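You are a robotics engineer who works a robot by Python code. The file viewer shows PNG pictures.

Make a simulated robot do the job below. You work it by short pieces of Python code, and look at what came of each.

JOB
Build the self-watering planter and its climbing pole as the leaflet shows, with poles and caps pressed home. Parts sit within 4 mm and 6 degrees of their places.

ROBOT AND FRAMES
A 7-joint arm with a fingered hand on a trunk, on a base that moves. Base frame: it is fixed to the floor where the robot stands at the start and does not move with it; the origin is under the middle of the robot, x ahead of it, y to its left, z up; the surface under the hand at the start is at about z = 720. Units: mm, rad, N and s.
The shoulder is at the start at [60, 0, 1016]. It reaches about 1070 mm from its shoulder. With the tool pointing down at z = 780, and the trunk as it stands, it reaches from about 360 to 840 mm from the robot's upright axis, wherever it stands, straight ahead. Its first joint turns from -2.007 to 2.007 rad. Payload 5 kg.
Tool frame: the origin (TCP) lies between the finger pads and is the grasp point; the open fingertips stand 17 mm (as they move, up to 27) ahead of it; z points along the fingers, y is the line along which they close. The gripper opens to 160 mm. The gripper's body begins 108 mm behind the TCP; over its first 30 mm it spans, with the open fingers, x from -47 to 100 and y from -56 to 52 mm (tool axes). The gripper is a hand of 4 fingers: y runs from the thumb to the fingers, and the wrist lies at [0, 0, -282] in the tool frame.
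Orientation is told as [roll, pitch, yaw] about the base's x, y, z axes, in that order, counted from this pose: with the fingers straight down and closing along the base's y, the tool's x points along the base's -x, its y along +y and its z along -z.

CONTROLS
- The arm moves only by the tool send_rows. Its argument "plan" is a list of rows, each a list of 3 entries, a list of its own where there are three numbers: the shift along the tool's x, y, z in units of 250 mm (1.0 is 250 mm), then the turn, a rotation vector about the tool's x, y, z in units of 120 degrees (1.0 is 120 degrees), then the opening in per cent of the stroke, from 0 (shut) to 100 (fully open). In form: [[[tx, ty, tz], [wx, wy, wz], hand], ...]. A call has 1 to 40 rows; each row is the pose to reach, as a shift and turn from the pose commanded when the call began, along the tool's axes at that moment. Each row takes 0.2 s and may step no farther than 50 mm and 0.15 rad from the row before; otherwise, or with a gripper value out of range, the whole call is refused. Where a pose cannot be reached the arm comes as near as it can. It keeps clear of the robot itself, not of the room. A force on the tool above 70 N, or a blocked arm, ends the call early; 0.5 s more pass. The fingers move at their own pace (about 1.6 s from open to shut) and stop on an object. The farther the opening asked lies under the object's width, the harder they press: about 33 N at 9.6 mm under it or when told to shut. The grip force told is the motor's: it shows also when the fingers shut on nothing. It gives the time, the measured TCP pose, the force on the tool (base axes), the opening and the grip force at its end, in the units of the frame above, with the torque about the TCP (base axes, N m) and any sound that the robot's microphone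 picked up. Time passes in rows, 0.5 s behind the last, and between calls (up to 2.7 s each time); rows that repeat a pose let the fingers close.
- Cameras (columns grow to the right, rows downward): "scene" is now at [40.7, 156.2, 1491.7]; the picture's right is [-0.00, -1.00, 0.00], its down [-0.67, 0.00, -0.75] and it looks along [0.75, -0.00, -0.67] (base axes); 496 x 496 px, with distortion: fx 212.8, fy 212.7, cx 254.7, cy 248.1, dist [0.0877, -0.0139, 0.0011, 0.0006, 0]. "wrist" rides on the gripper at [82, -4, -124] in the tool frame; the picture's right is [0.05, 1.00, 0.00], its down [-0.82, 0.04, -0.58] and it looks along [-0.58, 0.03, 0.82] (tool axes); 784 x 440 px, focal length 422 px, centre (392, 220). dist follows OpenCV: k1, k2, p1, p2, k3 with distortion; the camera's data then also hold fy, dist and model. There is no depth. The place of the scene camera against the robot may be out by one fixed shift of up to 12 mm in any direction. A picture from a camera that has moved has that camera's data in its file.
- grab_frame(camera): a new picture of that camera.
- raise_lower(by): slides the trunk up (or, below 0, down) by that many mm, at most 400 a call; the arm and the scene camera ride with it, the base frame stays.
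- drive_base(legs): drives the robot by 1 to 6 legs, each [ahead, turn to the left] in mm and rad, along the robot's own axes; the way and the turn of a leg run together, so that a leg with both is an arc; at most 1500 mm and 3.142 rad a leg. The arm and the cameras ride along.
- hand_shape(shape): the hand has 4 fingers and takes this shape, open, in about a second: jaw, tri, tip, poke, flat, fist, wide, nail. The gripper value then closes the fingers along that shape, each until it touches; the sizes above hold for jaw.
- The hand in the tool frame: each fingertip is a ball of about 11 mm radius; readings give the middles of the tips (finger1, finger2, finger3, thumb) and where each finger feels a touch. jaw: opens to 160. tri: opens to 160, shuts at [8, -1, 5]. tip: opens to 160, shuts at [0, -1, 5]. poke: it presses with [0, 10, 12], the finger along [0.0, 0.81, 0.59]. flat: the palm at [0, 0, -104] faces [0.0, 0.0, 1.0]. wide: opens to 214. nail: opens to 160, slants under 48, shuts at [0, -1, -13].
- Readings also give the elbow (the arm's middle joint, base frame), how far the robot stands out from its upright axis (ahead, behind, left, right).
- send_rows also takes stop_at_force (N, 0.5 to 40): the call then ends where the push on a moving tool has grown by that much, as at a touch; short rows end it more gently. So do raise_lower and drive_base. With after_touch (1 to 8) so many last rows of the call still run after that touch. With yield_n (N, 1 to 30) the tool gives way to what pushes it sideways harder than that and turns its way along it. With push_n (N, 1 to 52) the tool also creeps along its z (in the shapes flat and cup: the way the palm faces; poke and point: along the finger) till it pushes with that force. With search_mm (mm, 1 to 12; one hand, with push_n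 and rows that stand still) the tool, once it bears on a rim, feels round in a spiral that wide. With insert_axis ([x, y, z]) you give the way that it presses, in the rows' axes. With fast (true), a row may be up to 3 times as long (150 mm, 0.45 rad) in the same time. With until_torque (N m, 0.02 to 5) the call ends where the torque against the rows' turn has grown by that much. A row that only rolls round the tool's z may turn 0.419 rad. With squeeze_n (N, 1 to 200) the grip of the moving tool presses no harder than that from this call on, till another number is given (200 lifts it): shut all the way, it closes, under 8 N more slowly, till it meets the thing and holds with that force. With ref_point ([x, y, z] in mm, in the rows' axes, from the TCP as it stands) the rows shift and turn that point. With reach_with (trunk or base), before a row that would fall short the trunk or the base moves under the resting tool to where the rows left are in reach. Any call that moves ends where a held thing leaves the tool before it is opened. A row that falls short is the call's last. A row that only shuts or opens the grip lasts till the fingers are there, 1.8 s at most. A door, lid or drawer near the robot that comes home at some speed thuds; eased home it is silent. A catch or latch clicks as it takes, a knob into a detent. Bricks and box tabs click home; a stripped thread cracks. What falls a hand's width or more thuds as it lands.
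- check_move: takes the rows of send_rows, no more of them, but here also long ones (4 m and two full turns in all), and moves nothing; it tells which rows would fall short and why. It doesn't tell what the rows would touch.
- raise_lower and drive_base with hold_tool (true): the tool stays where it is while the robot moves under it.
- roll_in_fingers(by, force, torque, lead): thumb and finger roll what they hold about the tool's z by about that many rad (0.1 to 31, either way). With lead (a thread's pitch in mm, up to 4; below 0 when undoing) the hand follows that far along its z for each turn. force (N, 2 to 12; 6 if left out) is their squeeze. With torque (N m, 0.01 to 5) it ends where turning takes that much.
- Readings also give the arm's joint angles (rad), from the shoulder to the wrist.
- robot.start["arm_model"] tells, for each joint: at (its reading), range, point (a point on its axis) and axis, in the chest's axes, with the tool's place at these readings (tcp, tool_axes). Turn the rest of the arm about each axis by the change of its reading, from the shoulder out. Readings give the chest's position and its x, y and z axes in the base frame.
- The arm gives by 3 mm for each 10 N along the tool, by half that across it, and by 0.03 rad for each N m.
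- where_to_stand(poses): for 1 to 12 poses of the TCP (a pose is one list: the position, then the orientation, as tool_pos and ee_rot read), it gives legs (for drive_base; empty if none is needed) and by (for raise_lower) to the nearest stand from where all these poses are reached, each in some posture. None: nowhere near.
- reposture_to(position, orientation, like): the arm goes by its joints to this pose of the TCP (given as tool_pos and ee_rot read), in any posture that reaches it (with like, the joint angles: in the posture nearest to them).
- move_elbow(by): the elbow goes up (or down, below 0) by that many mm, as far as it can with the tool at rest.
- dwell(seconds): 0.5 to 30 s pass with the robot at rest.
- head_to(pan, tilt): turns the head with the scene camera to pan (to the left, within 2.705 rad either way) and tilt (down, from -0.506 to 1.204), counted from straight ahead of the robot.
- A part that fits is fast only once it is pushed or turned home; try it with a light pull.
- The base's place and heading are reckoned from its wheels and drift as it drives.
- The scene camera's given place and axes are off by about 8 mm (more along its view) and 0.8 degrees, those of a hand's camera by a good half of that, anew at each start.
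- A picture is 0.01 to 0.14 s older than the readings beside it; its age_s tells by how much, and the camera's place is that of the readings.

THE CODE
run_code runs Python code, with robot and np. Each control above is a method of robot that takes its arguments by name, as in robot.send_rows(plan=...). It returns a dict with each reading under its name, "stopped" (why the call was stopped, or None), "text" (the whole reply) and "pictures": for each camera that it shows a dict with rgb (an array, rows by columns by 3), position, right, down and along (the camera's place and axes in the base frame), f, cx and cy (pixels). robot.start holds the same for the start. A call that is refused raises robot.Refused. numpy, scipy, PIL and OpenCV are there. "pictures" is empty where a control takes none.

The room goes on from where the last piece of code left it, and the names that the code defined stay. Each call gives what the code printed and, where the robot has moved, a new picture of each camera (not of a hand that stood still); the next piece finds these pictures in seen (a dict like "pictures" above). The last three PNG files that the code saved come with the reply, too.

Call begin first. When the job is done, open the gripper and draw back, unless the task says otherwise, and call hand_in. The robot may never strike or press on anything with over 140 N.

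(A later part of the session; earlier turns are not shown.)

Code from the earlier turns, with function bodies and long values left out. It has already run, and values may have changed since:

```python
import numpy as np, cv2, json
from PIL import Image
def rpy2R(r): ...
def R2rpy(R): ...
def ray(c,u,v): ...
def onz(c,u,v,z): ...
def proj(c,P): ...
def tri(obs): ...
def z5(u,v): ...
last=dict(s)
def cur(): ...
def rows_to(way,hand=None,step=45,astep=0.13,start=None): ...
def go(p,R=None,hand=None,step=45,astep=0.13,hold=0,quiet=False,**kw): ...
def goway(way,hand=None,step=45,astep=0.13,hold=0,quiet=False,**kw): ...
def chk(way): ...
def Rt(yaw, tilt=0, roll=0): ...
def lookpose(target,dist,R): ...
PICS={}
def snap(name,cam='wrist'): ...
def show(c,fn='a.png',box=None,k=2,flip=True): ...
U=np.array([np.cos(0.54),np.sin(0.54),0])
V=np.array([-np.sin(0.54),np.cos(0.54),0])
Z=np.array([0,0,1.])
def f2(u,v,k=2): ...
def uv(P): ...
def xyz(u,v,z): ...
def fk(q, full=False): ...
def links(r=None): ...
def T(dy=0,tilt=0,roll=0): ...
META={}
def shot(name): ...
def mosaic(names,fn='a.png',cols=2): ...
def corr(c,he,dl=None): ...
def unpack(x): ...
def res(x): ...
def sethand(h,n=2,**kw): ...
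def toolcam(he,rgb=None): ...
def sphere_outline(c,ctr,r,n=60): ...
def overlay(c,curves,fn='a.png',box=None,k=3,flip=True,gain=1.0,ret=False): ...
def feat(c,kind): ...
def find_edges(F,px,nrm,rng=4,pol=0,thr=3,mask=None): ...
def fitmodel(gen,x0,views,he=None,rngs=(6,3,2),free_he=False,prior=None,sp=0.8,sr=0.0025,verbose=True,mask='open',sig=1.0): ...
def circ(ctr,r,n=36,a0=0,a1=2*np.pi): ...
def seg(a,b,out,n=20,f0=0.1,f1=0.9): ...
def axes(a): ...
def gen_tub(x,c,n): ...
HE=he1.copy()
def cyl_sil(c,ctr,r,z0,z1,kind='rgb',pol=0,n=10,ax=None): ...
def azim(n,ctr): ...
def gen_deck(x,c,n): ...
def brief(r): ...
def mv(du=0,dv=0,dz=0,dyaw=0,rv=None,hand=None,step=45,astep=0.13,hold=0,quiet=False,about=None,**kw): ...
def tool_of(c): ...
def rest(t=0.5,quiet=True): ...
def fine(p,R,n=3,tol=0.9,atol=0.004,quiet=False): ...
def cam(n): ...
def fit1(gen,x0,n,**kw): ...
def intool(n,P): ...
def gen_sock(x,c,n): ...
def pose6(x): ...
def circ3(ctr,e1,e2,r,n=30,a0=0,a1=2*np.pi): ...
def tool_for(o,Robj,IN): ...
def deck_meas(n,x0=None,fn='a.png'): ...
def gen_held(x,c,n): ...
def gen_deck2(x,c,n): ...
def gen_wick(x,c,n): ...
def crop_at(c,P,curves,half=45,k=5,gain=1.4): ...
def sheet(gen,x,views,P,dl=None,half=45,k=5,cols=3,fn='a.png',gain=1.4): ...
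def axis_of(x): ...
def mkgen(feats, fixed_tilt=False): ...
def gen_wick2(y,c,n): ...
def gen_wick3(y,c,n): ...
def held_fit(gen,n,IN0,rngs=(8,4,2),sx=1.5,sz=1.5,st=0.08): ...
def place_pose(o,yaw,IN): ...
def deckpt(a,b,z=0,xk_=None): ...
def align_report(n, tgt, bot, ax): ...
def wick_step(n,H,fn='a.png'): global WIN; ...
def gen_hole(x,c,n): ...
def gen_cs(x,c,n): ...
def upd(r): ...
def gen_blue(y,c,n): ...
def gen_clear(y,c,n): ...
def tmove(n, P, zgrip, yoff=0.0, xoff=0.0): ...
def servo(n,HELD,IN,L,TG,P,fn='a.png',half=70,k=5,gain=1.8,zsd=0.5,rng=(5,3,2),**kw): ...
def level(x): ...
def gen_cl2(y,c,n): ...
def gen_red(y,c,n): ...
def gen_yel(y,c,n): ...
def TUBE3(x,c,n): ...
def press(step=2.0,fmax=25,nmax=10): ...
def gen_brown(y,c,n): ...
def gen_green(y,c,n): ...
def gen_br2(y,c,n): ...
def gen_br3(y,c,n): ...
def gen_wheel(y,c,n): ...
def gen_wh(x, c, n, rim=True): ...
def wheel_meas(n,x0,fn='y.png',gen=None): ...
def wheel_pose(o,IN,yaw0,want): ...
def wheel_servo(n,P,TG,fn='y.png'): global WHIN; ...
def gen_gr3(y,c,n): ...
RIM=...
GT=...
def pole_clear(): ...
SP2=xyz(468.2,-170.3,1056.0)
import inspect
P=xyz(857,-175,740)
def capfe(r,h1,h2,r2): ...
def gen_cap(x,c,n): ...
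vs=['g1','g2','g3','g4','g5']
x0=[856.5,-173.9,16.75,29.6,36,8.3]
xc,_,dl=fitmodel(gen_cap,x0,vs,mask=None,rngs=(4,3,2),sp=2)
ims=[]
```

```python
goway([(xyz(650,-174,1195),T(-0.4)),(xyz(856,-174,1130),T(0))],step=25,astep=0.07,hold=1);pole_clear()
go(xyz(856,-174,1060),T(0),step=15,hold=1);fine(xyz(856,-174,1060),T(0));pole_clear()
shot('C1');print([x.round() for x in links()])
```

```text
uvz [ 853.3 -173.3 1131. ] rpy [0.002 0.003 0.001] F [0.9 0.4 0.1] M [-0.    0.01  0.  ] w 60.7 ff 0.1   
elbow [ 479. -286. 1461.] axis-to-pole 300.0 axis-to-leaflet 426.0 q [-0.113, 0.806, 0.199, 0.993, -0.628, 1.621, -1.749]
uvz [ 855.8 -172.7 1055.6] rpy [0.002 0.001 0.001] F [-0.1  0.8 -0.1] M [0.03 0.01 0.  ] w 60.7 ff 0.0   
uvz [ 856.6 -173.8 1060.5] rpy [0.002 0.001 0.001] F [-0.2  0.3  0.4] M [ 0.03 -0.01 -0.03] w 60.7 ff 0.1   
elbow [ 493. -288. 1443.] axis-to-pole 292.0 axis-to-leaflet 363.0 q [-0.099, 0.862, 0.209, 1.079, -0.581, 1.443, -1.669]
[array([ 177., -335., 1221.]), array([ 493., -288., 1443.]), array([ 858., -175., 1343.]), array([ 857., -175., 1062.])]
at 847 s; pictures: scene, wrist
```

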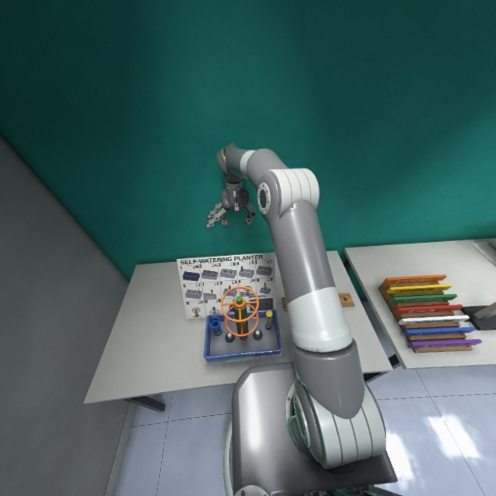

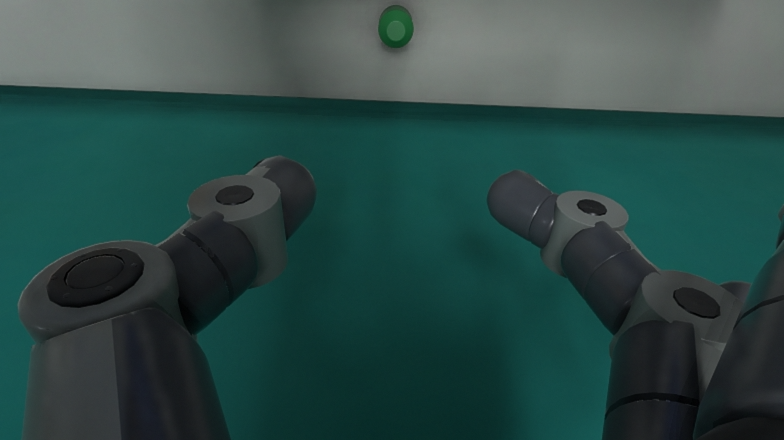

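```python
r=mv(dz=-110,step=5,stop_at_force=5);pole_clear()
if not r['stopped']:
    r=mv(dz=-100,step=5,stop_at_force=5);pole_clear()
rest();shot('C2');print([x.round() for x in links()])
GC=mkgen([('c',0,16.75,-1.1,1.1,'rgb',0,14),('s',4,27,16.75,'green',-1,8),('c',29.6,16.75,-1.2,1.2,'green',-1,14),('c',29.6,16.75,1.7,2.2,'green',-1,5),('c',29.6,16.75,-2.2,-1.7,'green',-1,5)])
x=fit1(GC,[856.5,-173.9,720.5],'C2',prior=lambda x:(x[2]-720.5)/1.0)
Image.fromarray(crop_at(cam('C2'),P,[g[0] for g in GC(x,cam('C2'),'C2')],half=66,k=4,gain=1.6)).save('a.png')
print(tmove('C2',xyz(*x)+Z*22,5))
```

```text
uvz [ 858.5 -174.8  950.7] rpy [-0.    -0.006 -0.001] F [ 0.8  0.4 -0.6] M [-0.04  0.01  0.03] w 60.7 ff 0.0   
elbow [ 518. -287. 1402.] axis-to-pole 268.0 axis-to-leaflet 261.0 q [-0.094, 0.988, 0.211, 1.143, -0.538, 1.206, -1.56]
uvz [ 858.1 -173.1  848.9] rpy [-0.    -0.006  0.   ] F [-0.  -0.2 -0.3] M [-0.04  0.    0.03] w 60.7 ff 0.1   
elbow [ 542. -282. 1345.] axis-to-pole 234.0 axis-to-leaflet 176.0 q [-0.101, 1.147, 0.204, 1.112, -0.522, 1.054, -1.496]
[array([ 177., -335., 1221.]), array([ 542., -282., 1345.]), array([ 857., -174., 1133.]), array([ 859., -174.,  851.])]
x [ 856.139 -173.504  720.73 ] 
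sd [0.261 0.132 0.88 ] n 54 med 0.21
[  -1.571   -0.391 -101.941]
at 856 s; pictures: scene, wrist, a.png
```

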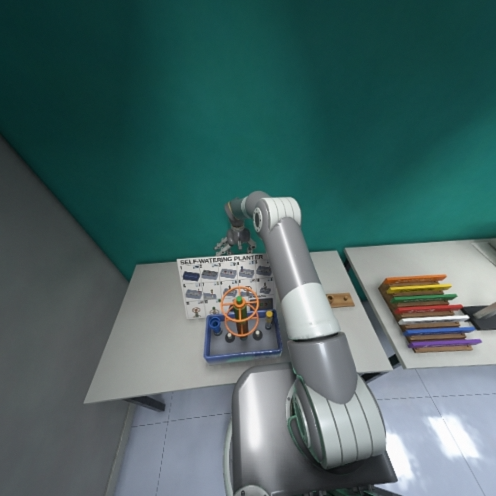

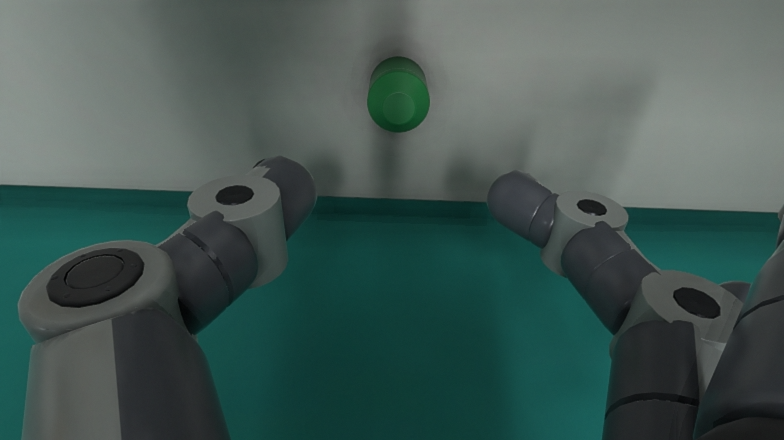

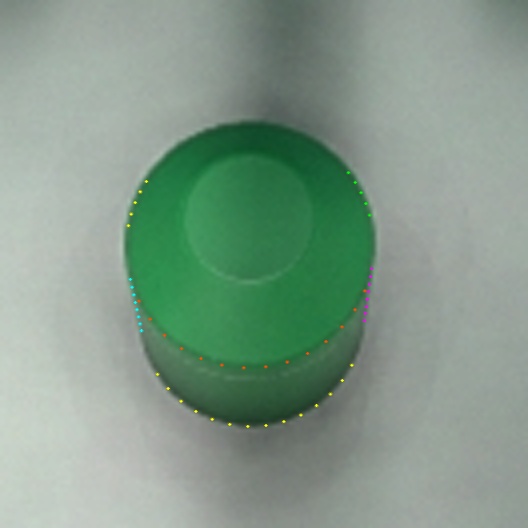

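```python
r=go(xyz(856.5,-173.6,785),T(0),step=4,stop_at_force=5);pole_clear()
rest();shot('C3');brief(last)
x=fit1(GC,[856.2,-173.6,720.5],'C3',prior=lambda x:(x[2]-720.5)/1.0)
Image.fromarray(crop_at(cam('C3'),P,[g[0] for g in GC(x,cam('C3'),'C3')],half=90,k=3,gain=1.6)).save('a.png')
print(tmove('C3',xyz(*x)+Z*22,5));print(last['fingertips'],[uv(np.array(t)).round(1) for t in last['fingertips']])
```

```text
uvz [ 854.6 -175.2  787.4] rpy [-0.     0.005 -0.002] F [ 0.1  0.2 -0.1] M [0.   0.   0.01] w 60.7 ff 0.0   
elbow [ 553. -280. 1302.] axis-to-pole 207.0 axis-to-leaflet 127.0 q [-0.103, 1.262, 0.199, 1.058, -0.515, 0.991, -1.478]
uvz [ 854.8 -175.2  787.5] rpy [ 0.002  0.003 -0.002] F [ 1.  -0.5  0.7] M [ 0.    0.02 -0.05] w 60.7 ff 0.1   
x [ 855.5   -174.188  720.987] 
sd [0.301 0.115 0.794] n 47 med 0.26
[  2.346   1.715 -38.792]
[[30.5, 125.3, -15.7], [-0.3, 40.8, 6.0], [-30.1, 124.9, -15.4], [-0.4, -44.5, 3.8]] [array([ 90.6,  91.8, -15.7]), array([20.7, 35.1,  6. ]), array([ 38.4, 122.6, -15.4]), array([-23.2, -38. ,   3.8])]
at 861 s; pictures: scene, wrist, a.png
```

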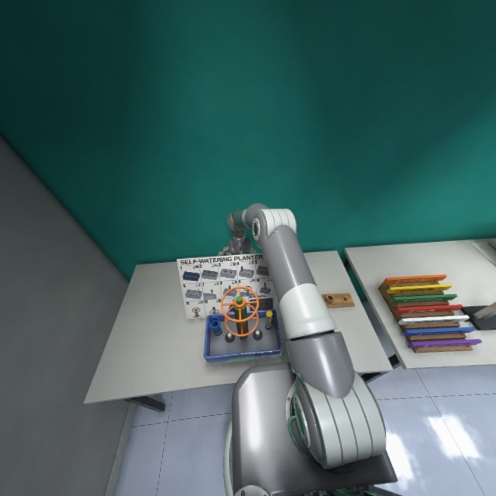

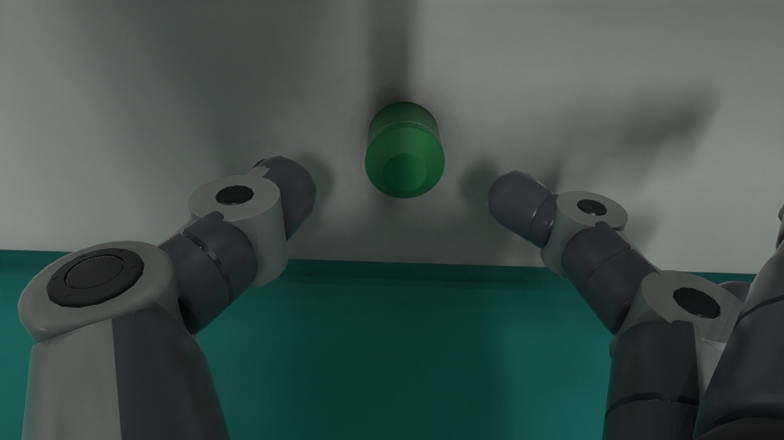

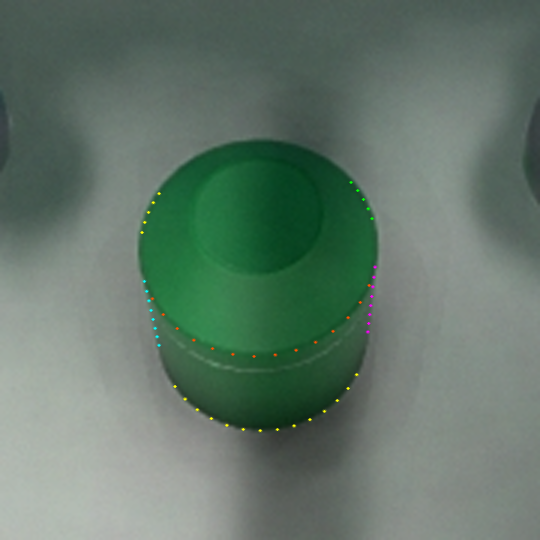

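```python
d=tmove('C3',xyz(*x)+Z*22,5,yoff=-1.3);print(d)
r=mv(d[0],d[1],d[2]+2,step=3,stop_at_force=5);pole_clear()
sethand(31,n=3);rest();shot('C4');brief(last)
x=fit1(GC,[855.5,-174,720.5],'C4',prior=lambda x:(x[2]-720.5)/1.0)
Image.fromarray(crop_at(cam('C4'),P,[g[0] for g in GC(x,cam('C4'),'C4')],half=110,k=3,gain=1.8)).save('a.png')
print(tmove('C4',xyz(*x)+Z*22,5,yoff=-1.3));print(last['fingertips'])
```

```text
[  2.347   3.015 -38.79 ]
uvz [ 858.4 -171.9  749.3] rpy [ 0.002  0.005 -0.002] F [0.3 0.5 0.6] M [ 0.   -0.01 -0.01] w 60.7 ff 0.1   
elbow [ 558. -275. 1268.] axis-to-pole 185.0 axis-to-leaflet 101.0 q [-0.115, 1.349, 0.195, 0.976, -0.517, 0.981, -1.477]
uvz [ 858.5 -171.7  749.6] rpy [ 0.002  0.003 -0.002] F [-0.4 -0.   0.1] M [-0.03 -0.01 -0.03] w 50.1 ff 0.1   
x [ 855.978 -174.956  721.333] 
sd [0.285 0.1   0.659] n 44 med 0.2
[-1.269 -1.016 -1.503]
[[30.7, 124.0, -14.2], [0.2, 34.2, 5.8], [-30.2, 124.7, -14.3], [0.0, -38.9, 4.4]]
at 865 s; pictures: scene, wrist, a.png
```

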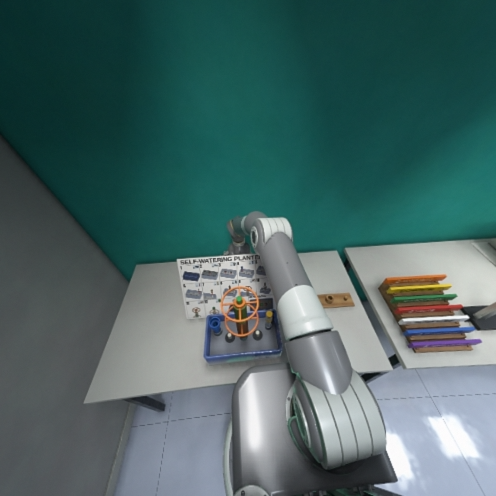

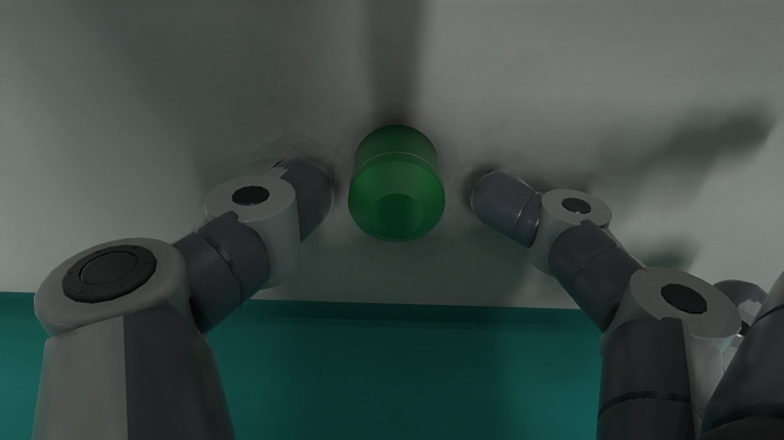

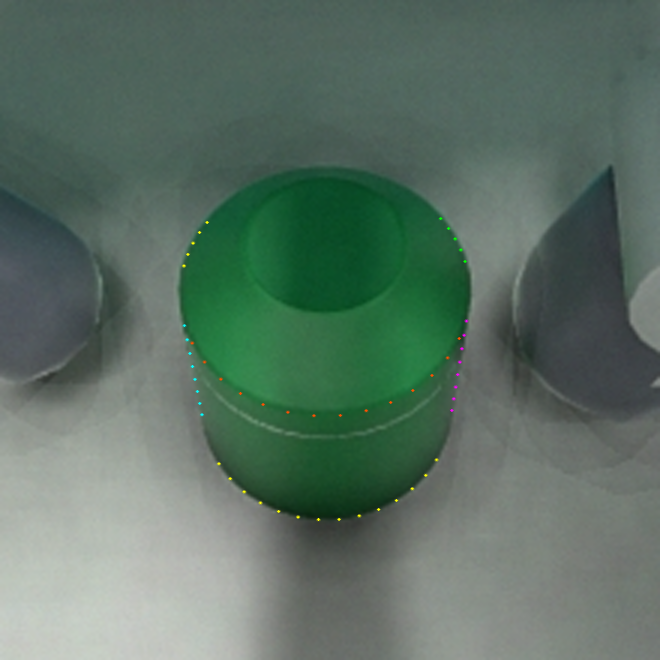

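```python
mv(-1.2,0,-2.2,step=1.5,hold=2)
rest();shot('C5');brief(last)
x=fit1(GC,[855.5,-174,720.5],'C5',prior=lambda x:(x[2]-720.5)/1.0)
d=tmove('C5',xyz(*x)+Z*22,5,yoff=-1.8);print(d);print(last['fingertips'])
```

```text
uvz [ 856.7 -171.4  747.5] rpy [ 0.002  0.003 -0.002] F [-0.8 -0.2 -0.4] M [-0.01  0.01 -0.01] w 50.1 ff 0.2   
uvz [ 856.6 -171.4  747.6] rpy [ 0.002  0.003 -0.002] F [0.3 0.7 0.4] M [-0.04  0.01 -0.01] w 50.1 ff 0.1   
x [ 857.207 -174.826  721.159] 
sd [0.27  0.087 0.598] n 49 med 0.17
[-0.352 -0.681  0.784]
[[30.7, 124.0, -14.2], [0.2, 34.2, 5.8], [-30.2, 124.7, -14.3], [0.0, -38.9, 4.4]]
at 867 s; pictures: scene, wrist
```

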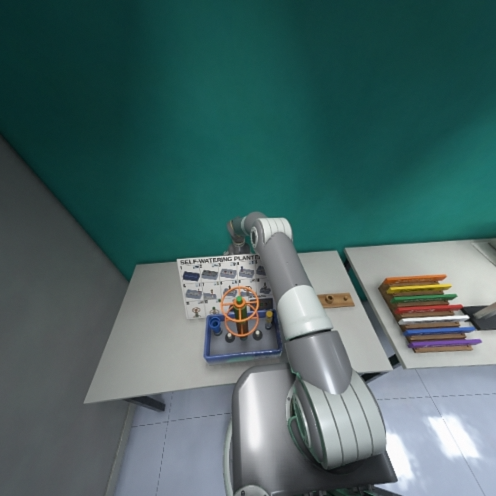

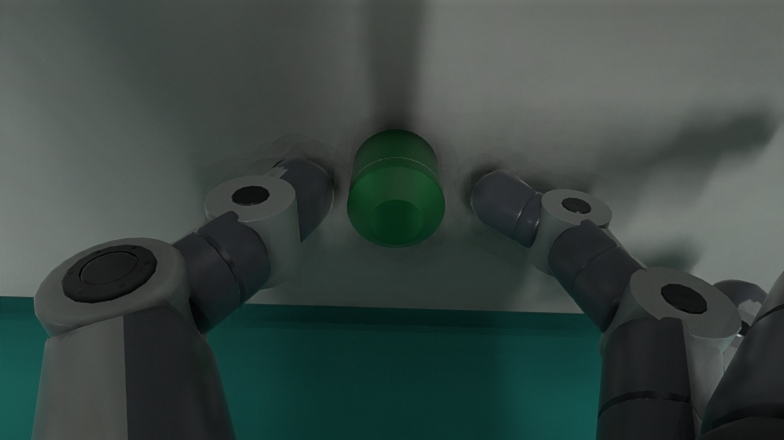

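```python
IN0=(intool('C5',xyz(*x)),np.array([0,0,-1.0]));print(IN0)
r=sethand(0,n=3,squeeze_n=14);brief(r);print(r['fingertips'],r.get('touch'))
mv(dz=30,step=5,hold=1);rest();shot('C6');print(last['fingertips'],last.get('touch'))
xh,INC=held_fit(GC,'C6',IN0)
Image.fromarray(crop_at(cam('C6'),xyz(*xh[:3])+Z*18,[g[0] for g in GC(xh,cam('C6'),'C6')],half=100,k=4,gain=1.8)).save('a.png')
```

```text
(array([ 0.291, -2.524, 26.215]), array([ 0.,  0., -1.]))
uvz [ 856.6 -171.4  747.4] rpy [ 0.002  0.003 -0.002] F [-0.6  0.4  0. ] M [ 0.01 -0.02 -0.03] w 30.0 ff 14.0 touch [None, [-0.6, 16.5, 5.2], None, [0.9, -17.0, 4.3]]  
[[30.0, 105.3, -1.2], [0.1, 25.0, 5.8], [-30.1, 103.7, 1.8], [0.1, -26.9, 4.1]] [None, [-0.6, 16.5, 5.2], None, [0.9, -17.0, 4.3]]
uvz [ 857.  -172.4  778.5] rpy [ 0.002  0.003 -0.   ] F [-0.1 -0.3 -0.5] M [-0.02 -0.03  0.01] w 30.0 ff 14.7 touch [None, [-1.7, 17.1, 5.1], None, [0.3, -17.3, 3.3]]  
[[30.2, 94.0, 4.1], [0.1, 25.0, 5.8], [-30.6, 95.2, 3.8], [0.1, -26.9, 4.1]] [None, [-1.3, 16.4, 5.0], None, [-0.4, -17.0, 3.7]]
x [ 857.044 -172.699  753.873   -0.007    0.   ] 
sd [0.285 0.19  0.625 0.01  0.008] n 41 med 0.15
in tool (array([ 0.292,  0.681, 24.915]), array([ 0.011,  0.001, -1.   ]))
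at 871 s; pictures: scene, wrist, a.png
```

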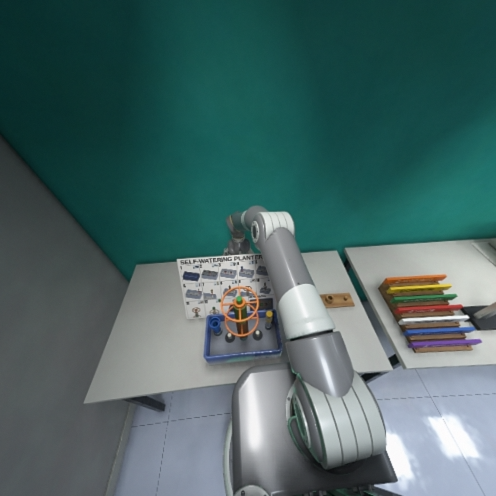

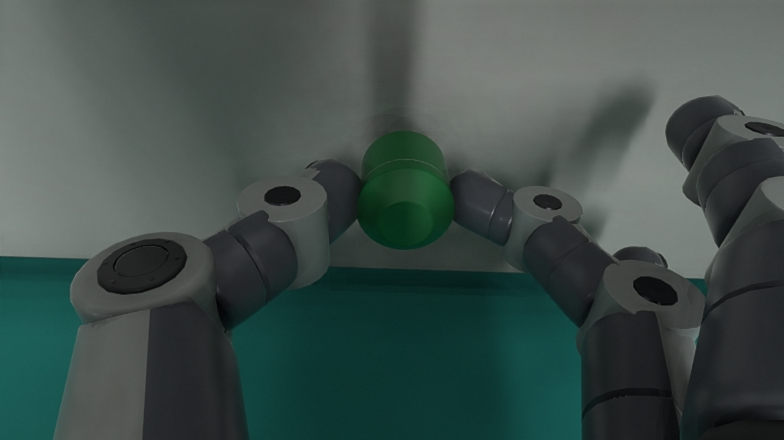

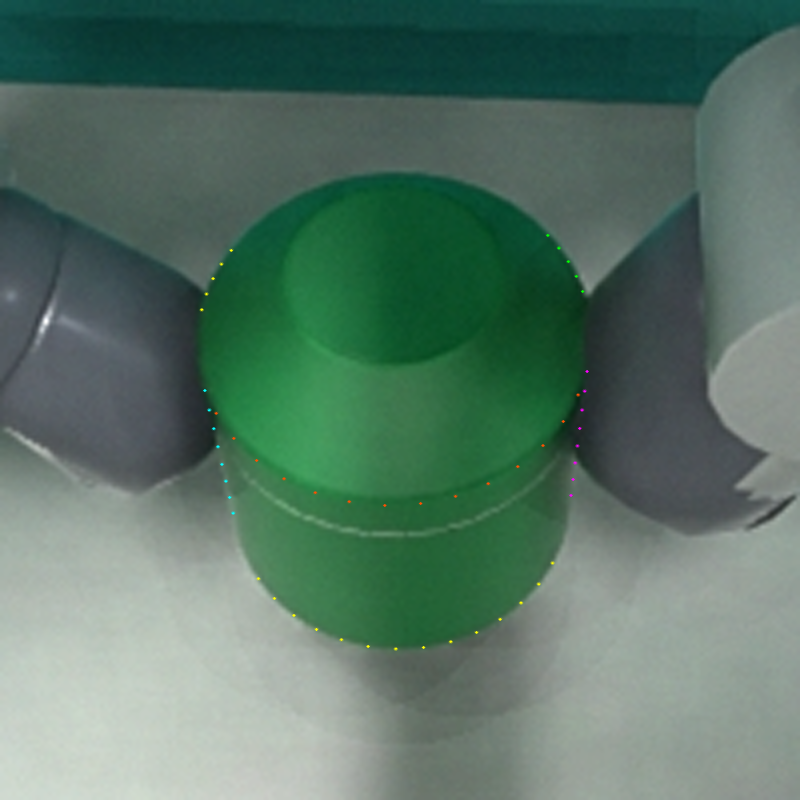

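```python
r=mv(dz=130,step=5,stop_at_force=6);pole_clear()
if not r['stopped']:
    r=mv(dz=130,step=8);pole_clear()
    r=go(xyz(850,-174,1150),T(0),step=15);pole_clear()
    SPT=SP2+Z*34.7
    p1,R1=place_pose(SPT+Z*45,-0.78,INC);print(uv(p1))
    r=goway([(xyz(650,-174,1185),T(-0.4)),(p1+Z*20,R1),(p1,R1)],step=20,astep=0.06,hold=2);pole_clear()
    fine(p1,R1);shot('C7');print(last['fingertips'],last.get('touch'))
    xh,INC=held_fit(GC,'C7',INC)
    xt=fit1(GT,uv(SP2),'C7',prior=lambda x:np.r_[(x[2]-SP2[2])/0.7,(x[:2]-uv(SP2)[:2])/4])
    Image.fromarray(crop_at(cam('C7'),xyz(*xh[:3])-Z*20,[g[0] for g in GC(xh,cam('C7'),'C7')+GT(xt,cam('C7'),'C7')],half=130,k=4,gain=1.6)).save('a.png')
print(inspect.getclosurevars(GT).nonlocals);print(inspect.getclosurevars(RIM).nonlocals if hasattr(RIM,'__closure__') else RIM)
```

```text
uvz [ 855.4 -169.8  906.1] rpy [ 0.002  0.003 -0.002] F [-0.8 -0.2 -0.4] M [ 0.01  0.02 -0.04] w 30.0 ff 14.1 touch [None, [-1.2, 16.7, 4.9], None, [0.4, -17.4, 3.2]]  
elbow [ 529. -284. 1379.] axis-to-pole 254.0 axis-to-leaflet 224.0 q [-0.099, 1.052, 0.209, 1.138, -0.529, 1.143, -1.529]
uvz [ 856.9 -171.2 1037.6] rpy [ 0.002  0.003 -0.   ] F [-0.3 -0.7 -0.1] M [-0.    0.01  0.  ] w 30.0 ff 13.9 touch [None, [-1.0, 16.7, 5.0], None, [0.2, -17.3, 4.3]]  
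elbow [ 498. -286. 1434.] axis-to-pole 286.0 axis-to-leaflet 342.0 q [-0.103, 0.89, 0.209, 1.089, -0.571, 1.398, -1.642]
uvz [ 849.4 -173.4 1150. ] rpy [-0.006  0.001 -0.001] F [-0.4 -0.3 -0.3] M [-0.03  0.03  0.02] w 30.0 ff 13.5 touch [None, [-0.1, 17.4, 5.4], None, [0.8, -17.1, 4.5]]  
elbow [ 472. -285. 1469.] axis-to-pole 305.0 axis-to-leaflet 443.0 q [-0.119, 0.778, 0.192, 0.991, -0.642, 1.658, -1.763]
[ 468.106 -171.195 1160.61 ]
uvz [ 466.2 -173.7 1160.6] rpy [-0.001  0.009 -0.775] F [0.9 0.9 0.2] M [-0.01 -0.05  0.01] w 30.0 ff 13.9 touch [None, [-1.3, 16.9, 5.1], None, [0.2, -17.3, 4.0]]  
elbow [ 144. -330. 1608.] axis-to-pole 329.0 axis-to-leaflet 520.0 q [-0.201, -0.175, 0.251, 2.269, -0.279, 1.23, -0.696]
uvz [ 467.4 -170.9 1160.1] rpy [ 0.006  0.007 -0.779] F [-0.1 -0.2  0.4] M [-0.01 -0.01  0.01] w 30.0 ff 14.0 touch [None, [0.0, 17.0, 5.4], None, [0.2, -16.7, 4.0]]  
[[30.2, 94.0, 4.1], [0.1, 25.0, 5.8], [-30.6, 95.2, 3.8], [0.1, -26.9, 4.1]] [None, [0.0, 17.0, 5.4], None, [0.2, -16.7, 4.0]]
x [ 467.935 -170.3   1135.809   -0.015   -0.012] 
sd [0.307 0.243 0.674 0.009 0.008] n 39 med 0.09
in tool (array([ 0.095,  0.984, 25.308]), array([ 0.008, -0.014, -1.   ]))
x [ 467.847 -169.102 1055.949] 
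sd [0.212 0.195 0.672] n 40 med 0.14
{'feats': [('c', 34.7, 8.39, 1.9415926535897932, 4.341592653589793, 'green', -1, 10), ('c', 0, 8.55, -1.1, 1.1, 'rgb', 0, 10), ('s', -80, -5, np.float64(21.97955562129581), 'rgb', 0, 14), ('c', -106, np.float64(21.782731301242553), -1.0, 1.0, 'green', -1, 14)]}
{'feats': [('c', -8.33, 56.2, -2.0, -0.3, 'orange', 1, 12), ('c', -8.33, 56.2, 0.3, 2.0, 'orange', 1, 12), ('c', -11, 61.15, 1.2, 2.0, 'orange', -1, 8), ('c', -11, 61.15, -2.0, -1.2, 'orange', -1, 8)]}
at 891 s; pictures: scene, wrist, a.png
```

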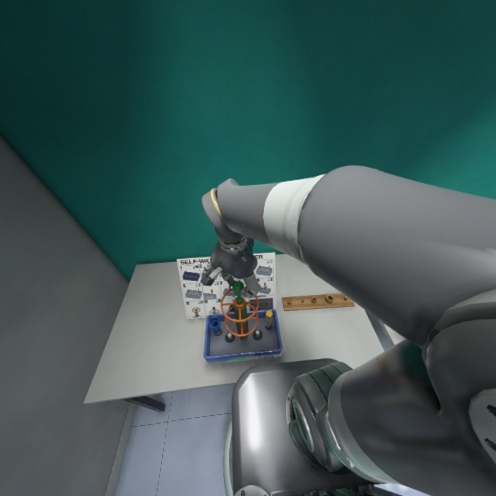

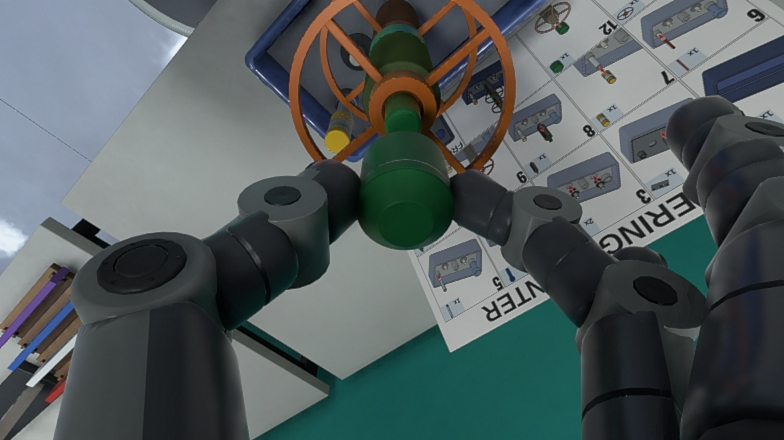

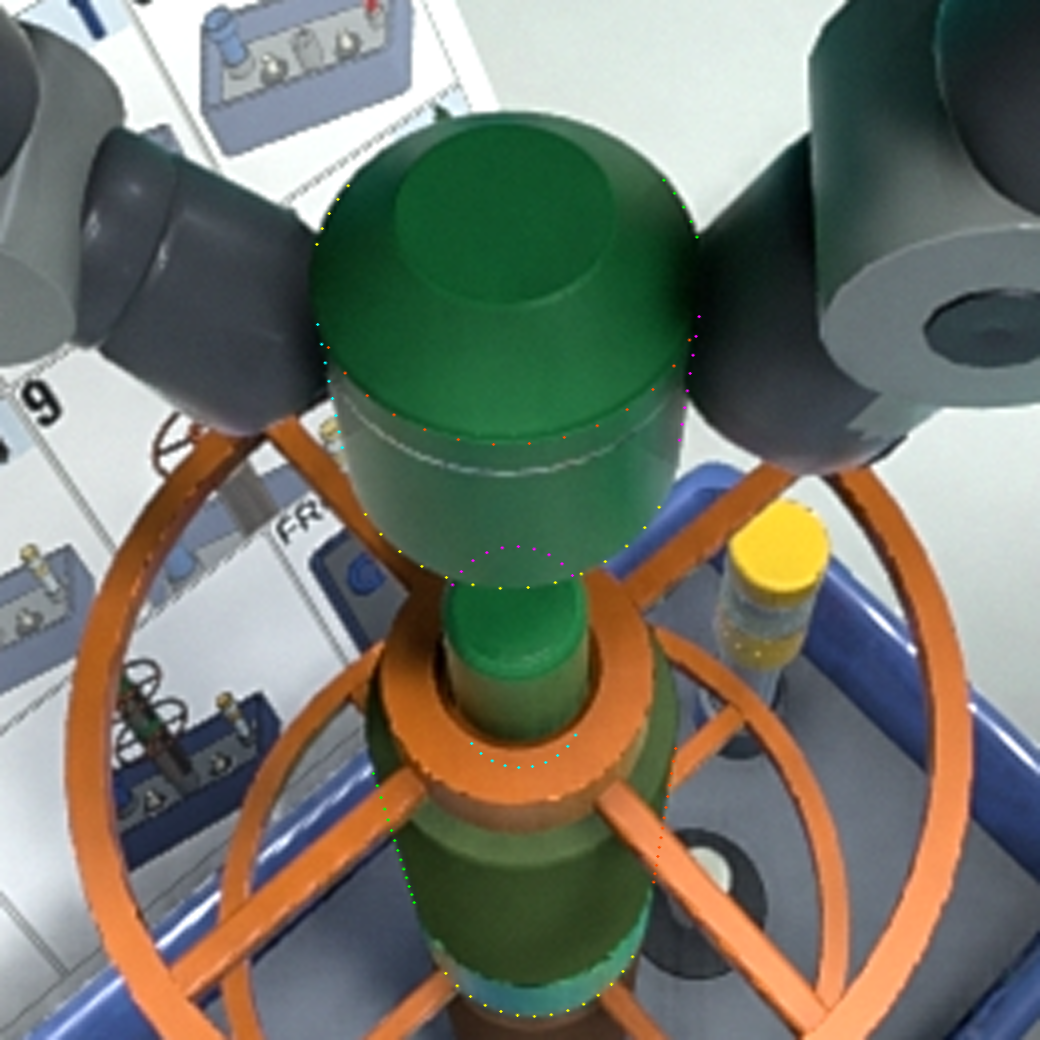

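```python
mv(dz=14,step=5,hold=2);rest();shot('C8')
SPG=mkgen([('c',34.7,8.39,1.7,4.58,'green',-1,12),('s',17,29,8.5,'green',-1,8),('s',-80,-5,21.98,'rgb',0,14),('c',-106,21.78,-1.0,1.0,'green',-1,14)])
def gen_hub(x,c,n):
    return mkgen([('c',0,x[3],-1.5,1.5,'gray',-1,16),('c',0,x[3],1.3,1.9,'orange',-1,5),('c',0,x[3],-1.9,-1.3,'orange',-1,5),('c',0,x[4],-1.6,1.6,'orange',1,14)])(x[:3],c,n)
xs=fit1(SPG,uv(SP2),'C8',rngs=(5,3,2),prior=lambda x:np.r_[(x[2]-SP2[2])/0.5,(x[:2]-uv(SP2)[:2])/4])
xb=fit1(gen_hub,[xs[0],xs[1],1070,17,10.3],'C8',rngs=(5,3,2),prior=lambda x:np.r_[(x[2]-1070)/0.2])
xh,INC=held_fit(GC,'C8',INC)
print('spigot-hub',xs[:2]-xb[:2])
Image.fromarray(crop_at(cam('C8'),xyz(*xs[:3])+Z*25,[g[0] for g in SPG(xs,cam('C8'),'C8')+gen_hub(xb,cam('C8'),'C8')],half=70,k=7,gain=1.6)).save('a.png')
```

```text
uvz [ 468.7 -171.  1174.2] rpy [ 0.006  0.007 -0.779] F [ 0.6 -0.8 -0.5] M [ 0.05 -0.04 -0.01] w 30.0 ff 14.0 touch [None, [-0.9, 17.3, 4.7], None, [0.2, -16.8, 3.3]]  
x [ 467.518 -169.594 1056.091] 
sd [0.185 0.175 0.46 ] n 63 med 0.26
x [ 468.085 -169.674 1070.      18.028   10.63 ] 
sd [0.267 0.214 0.2   0.196 0.259] n 39 med 0.21
x [ 468.755 -170.443 1148.702   -0.015   -0.02 ] 
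sd [0.335 0.312 0.676 0.009 0.01 ] n 41 med 0.27
in tool (array([ 0.117,  1.183, 25.527]), array([ 0.004, -0.019, -1.   ]))
spigot-hub [-0.567  0.079]
at 893 s; pictures: scene, wrist, a.png
```

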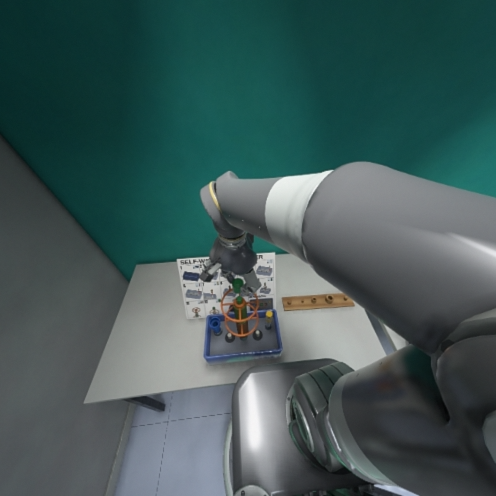

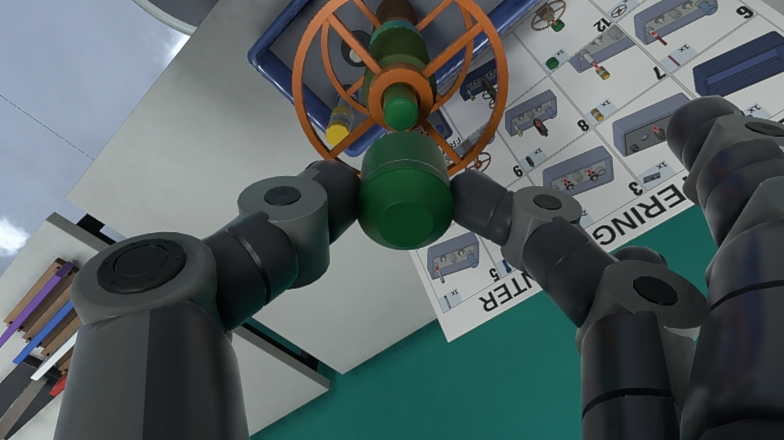

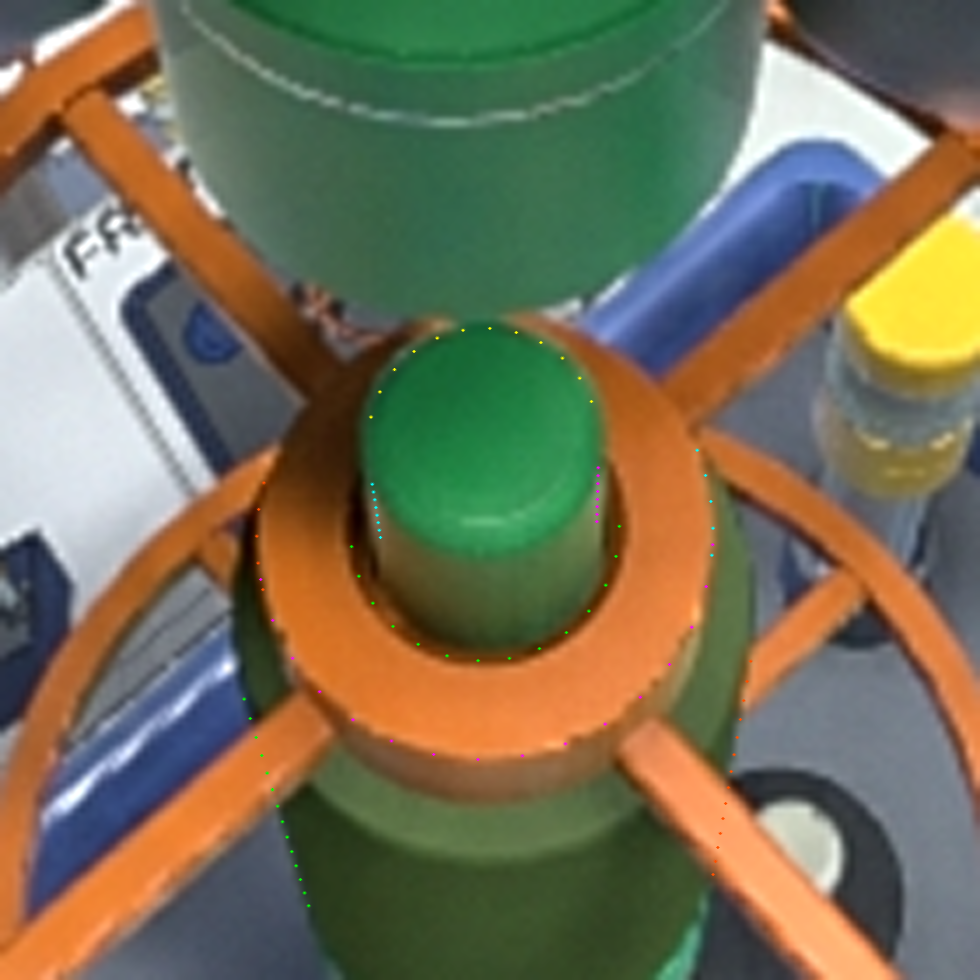

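```python
HUBM=mkgen([('c',0,18.03,-1.2,1.2,'gray',-1,16),('c',0,18.03,1.2,1.7,'orange',-1,5),('c',0,18.03,-1.7,-1.2,'orange',-1,5),('s',-94,-19,21.98,'rgb',0,14),('c',-120,21.78,-1.0,1.0,'green',-1,10)])
INC=(np.array([0.15,0.9,25.4]),np.array([0.007,-0.008,-1.0]));INC=(INC[0],INC[1]/np.linalg.norm(INC[1]))
p1,R1=place_pose(xyz(467.8,-169.7,1090.7+7),-0.78,INC)
go(p1,R1,step=6,stop_at_force=4);fine(p1,R1)
HP=xyz(468,-169.7,1070)
d,IN_,xh=servo('C9',GC,INC,0,HUBM,HP,half=90,k=5,gain=1.6,zsd=0.3,sx=0.7,sz=0.7,st=0.03)
```

```text
uvz [ 467.4 -170.9 1123.5] rpy [-0.011  0.009 -0.779] F [0.  0.2 0.4] M [ 0.   -0.06  0.  ] w 30.0 ff 13.7 touch [None, [-1.5, 18.0, 5.0], None, [0.3, -16.9, 3.9]]  
uvz [ 467.6 -171.  1123.7] rpy [-0.011  0.009 -0.779] F [ 0.1 -0.1 -1.5] M [ 0.02 -0.02 -0.01] w 30.0 ff 13.7 touch [None, [-1.4, 17.6, 4.9], None, [0.5, -16.8, 3.6]]  
x [ 466.165 -170.506 1098.602    0.003   -0.004] 
sd [0.221 0.212 0.466 0.008 0.007] n 44 med 0.2
in tool (array([ 0.185,  0.908, 25.245]), array([ 0.006, -0.011, -1.   ]))
target [ 466.873 -169.822 1070.074]
target-axis [0.803 0.57 ] target-bottom [  0.708   0.684 -28.528] lean [ 0.003 -0.004]
at 896 s; pictures: scene, wrist, a.png
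```

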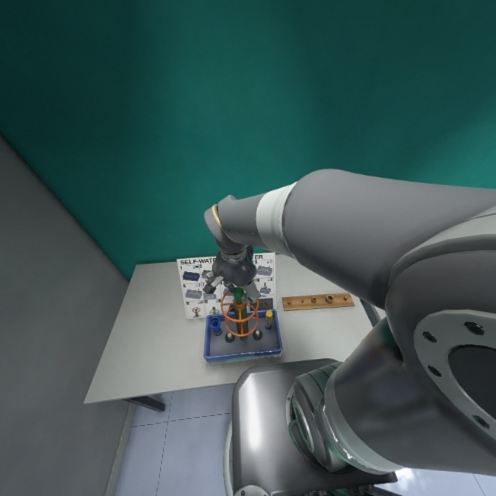

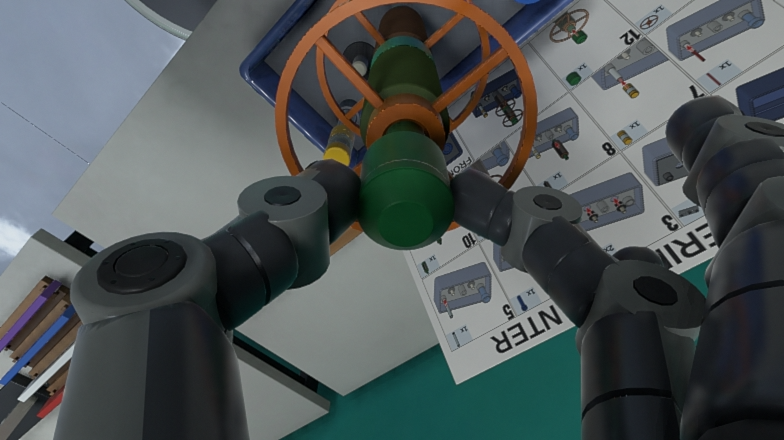

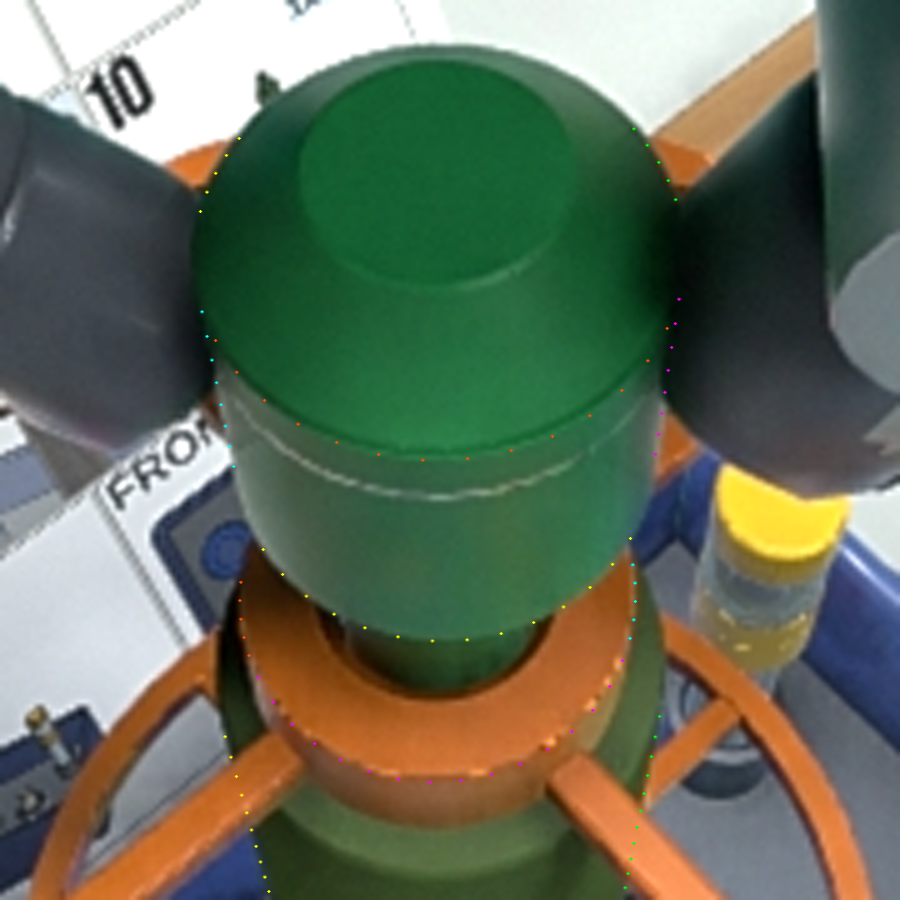

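```python
mv(0.4,0.6,-3,step=1.5,hold=2);rest()
d,IN_,xh=servo('C10',GC,INC,0,HUBM,HP,fn=None,zsd=0.3,sx=0.7,sz=0.7,st=0.03)
if np.hypot(d[0],d[1])<1.1:
    r=mv(dz=-24,step=1.5,stop_at_force=4);print(r['text'])
    rest(quiet=False)
    d,IN_,xh=servo('C11',GC,INC,0,HUBM,HP,half=90,k=5,gain=1.6,zsd=0.3,sx=0.7,sz=1.0,st=0.05)
```

```text
uvz [ 468.3 -170.9 1121. ] rpy [-0.011  0.009 -0.779] F [ 1.1  0.4 -0.4] M [ 0.   -0.01  0.03] w 30.0 ff 14.3 touch [None, [-1.6, 16.7, 5.4], None, [0.3, -16.6, 3.5]]  
x [ 468.469 -170.588 1093.893    0.001   -0.003] 
sd [0.218 0.218 0.49  0.008 0.007] n 43 med 0.18
in tool (array([ 0.18 ,  0.932, 25.162]), array([ 0.007, -0.012, -1.   ]))
target [ 468.296 -170.141 1069.992]
target-axis [-0.148  0.38 ] target-bottom [ -0.173   0.447 -23.901] lean [ 0.001 -0.003]
uvz [ 468.3 -169.8 1097.4] rpy [-0.011  0.01  -0.779] F [-0.  -0.2  0.4] M [0.03 0.03 0.04] w 29.8 ff 14.6 touch [None, [-1.4, 17.5, 4.8], None, [-0.4, -16.4, 3.6]]  
time_s: 901.3
tool_pos: [489.0, 95.1, 1097.4]
ee_rot: [-0.011, 0.01, -0.239]
force: [0.1, -0.2, 0.4]
moment: [0.01, 0.04, 0.04]
width: 29.8
finger_force: 14.6
shape: tip
fingertips: [[30.2, 94.0, 4.1], [0.1, 25.0, 5.8], [-30.6, 95.2, 3.8], [-0.3, -26.0, 3.9]]
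touch: [-, [-1.4, 17.5, 4.8], -, [-0.4, -16.4, 3.6]]
joint angles: [-0.206, -0.061, 0.272, 2.349, -0.241, 1.009, -0.581]
elbow: [327.1, -177.6, 1606.5]
joints allow a turn about the tool's z of: [3.491, -2.443]
trunk travel left (down, up): [-829.0, 161.0]
robot x, y, heading: [271.7, -226.0, 0.559]
stands out: [461.0, 302.0, 345.0, 345.0]
chest position: [272.4, -228.8, 1219.9]
chest axes: [[0.8465, 0.5324, -0.0001], [-0.5324, 0.8465, -0.0001], [0.0, 0.0002, 1.0]]
head pan, tilt: [-0.099, 0.848]
uvz [ 468.2 -169.9 1097.5] rpy [-0.011  0.009 -0.779] F [ 0.5 -0.8  0.1] M [-0.03  0.01 -0.01] w 29.8 ff 14.6 touch [None, [-0.6, 17.0, 4.7], None, [0.4, -16.9, 4.0]]  
x [ 468.883 -169.386 1071.545    0.       0.   ] 
sd [0.272 0.261 0.561 0.009 0.009] n 40 med 0.21
in tool (array([ 0.143,  0.778, 25.166]), array([ 0.008, -0.008, -1.   ]))
target [ 468.998 -169.584 1069.99 ]
target-axis [ 0.116 -0.197] target-bottom [ 0.115 -0.198 -1.556] lean [0. 0.]
at 902 s; pictures: scene, wrist, a.png
```

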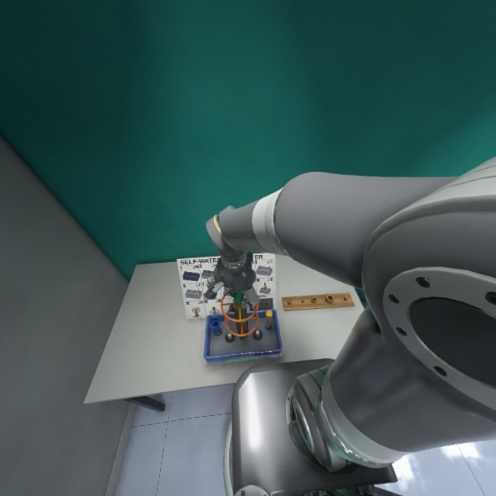

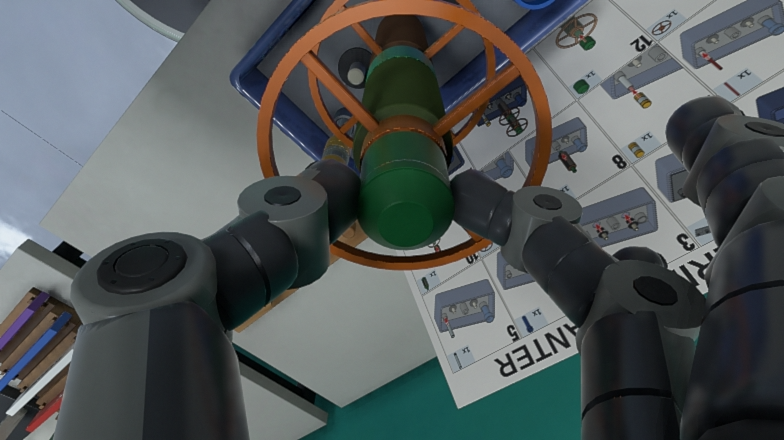

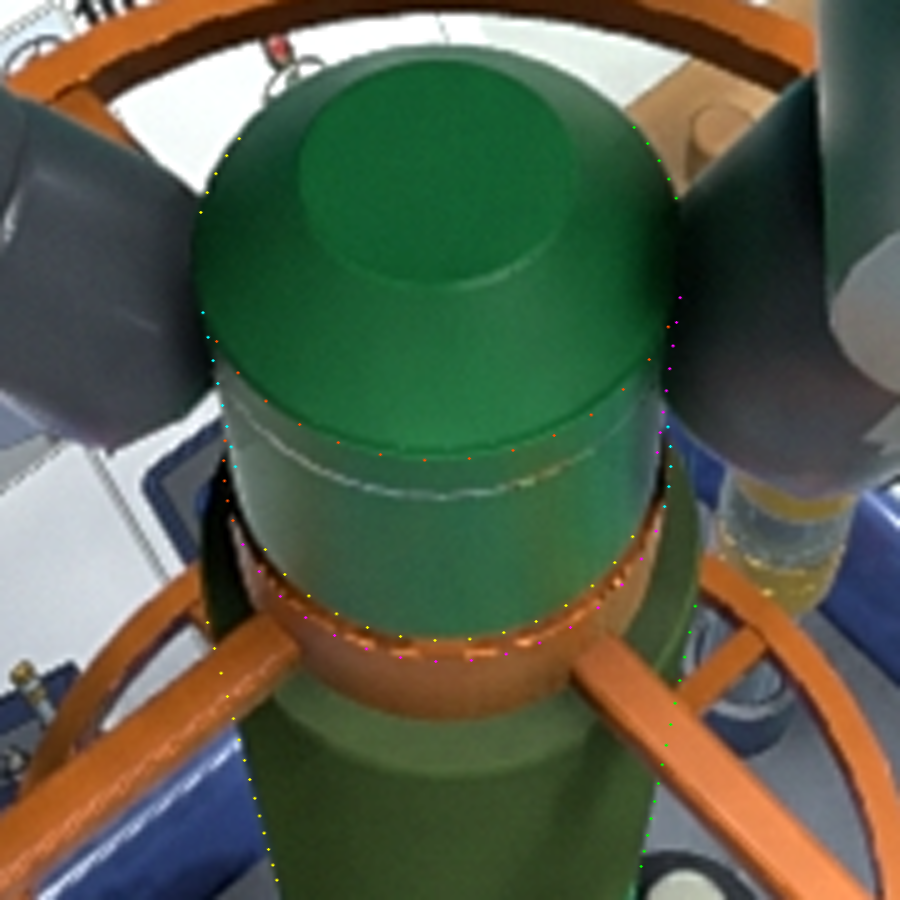

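```python
r=sethand(0,n=2,squeeze_n=20);brief(r)
n_=press(step=1.5,fmax=16,nmax=9)
shot('C12')
Image.fromarray(crop_at(cam('C12'),HP+Z*10,[],half=90,k=5,gain=1.6)).save('a.png')
```

```text
uvz [ 468.2 -169.8 1097.5] rpy [-0.011  0.009 -0.779] F [-1.  -0.2 -0.3] M [-0.02 -0.03  0.01] w 29.5 ff 19.9 touch [None, [-1.4, 16.8, 5.6], None, [0.1, -17.3, 2.9]]  
0 z 1095.1 fk 1096.2 F [-0.9 -0.7  0.3] tipz 6.5 3.9 [None, 5.1, None, 2.7] [] 
1 z 1094.9 fk 1095.2 F [-1.3 -0.2  6. ] tipz 6.5 3.9 [None, 4.8, None, 3.5] [] 
2 z 1094.5 fk 1094.6 F [-1.9 -1.3 10.9] tipz 5.2 2.3 [None, 5.1, None, 3.5] ['heard: snap'] 
3 z 1094.9 fk 1094.7 F [-1.4 -1.5 12.3] tipz 5.2 2.3 [None, 5.9, None, 2.4] [] 
4 z 1094.5 fk 1093.7 F [-1.5 -2.9 16.2] tipz 5.2 2.3 [None, 4.3, None, 3.0] []
at 907 s; pictures: scene, wrist, a.png
```

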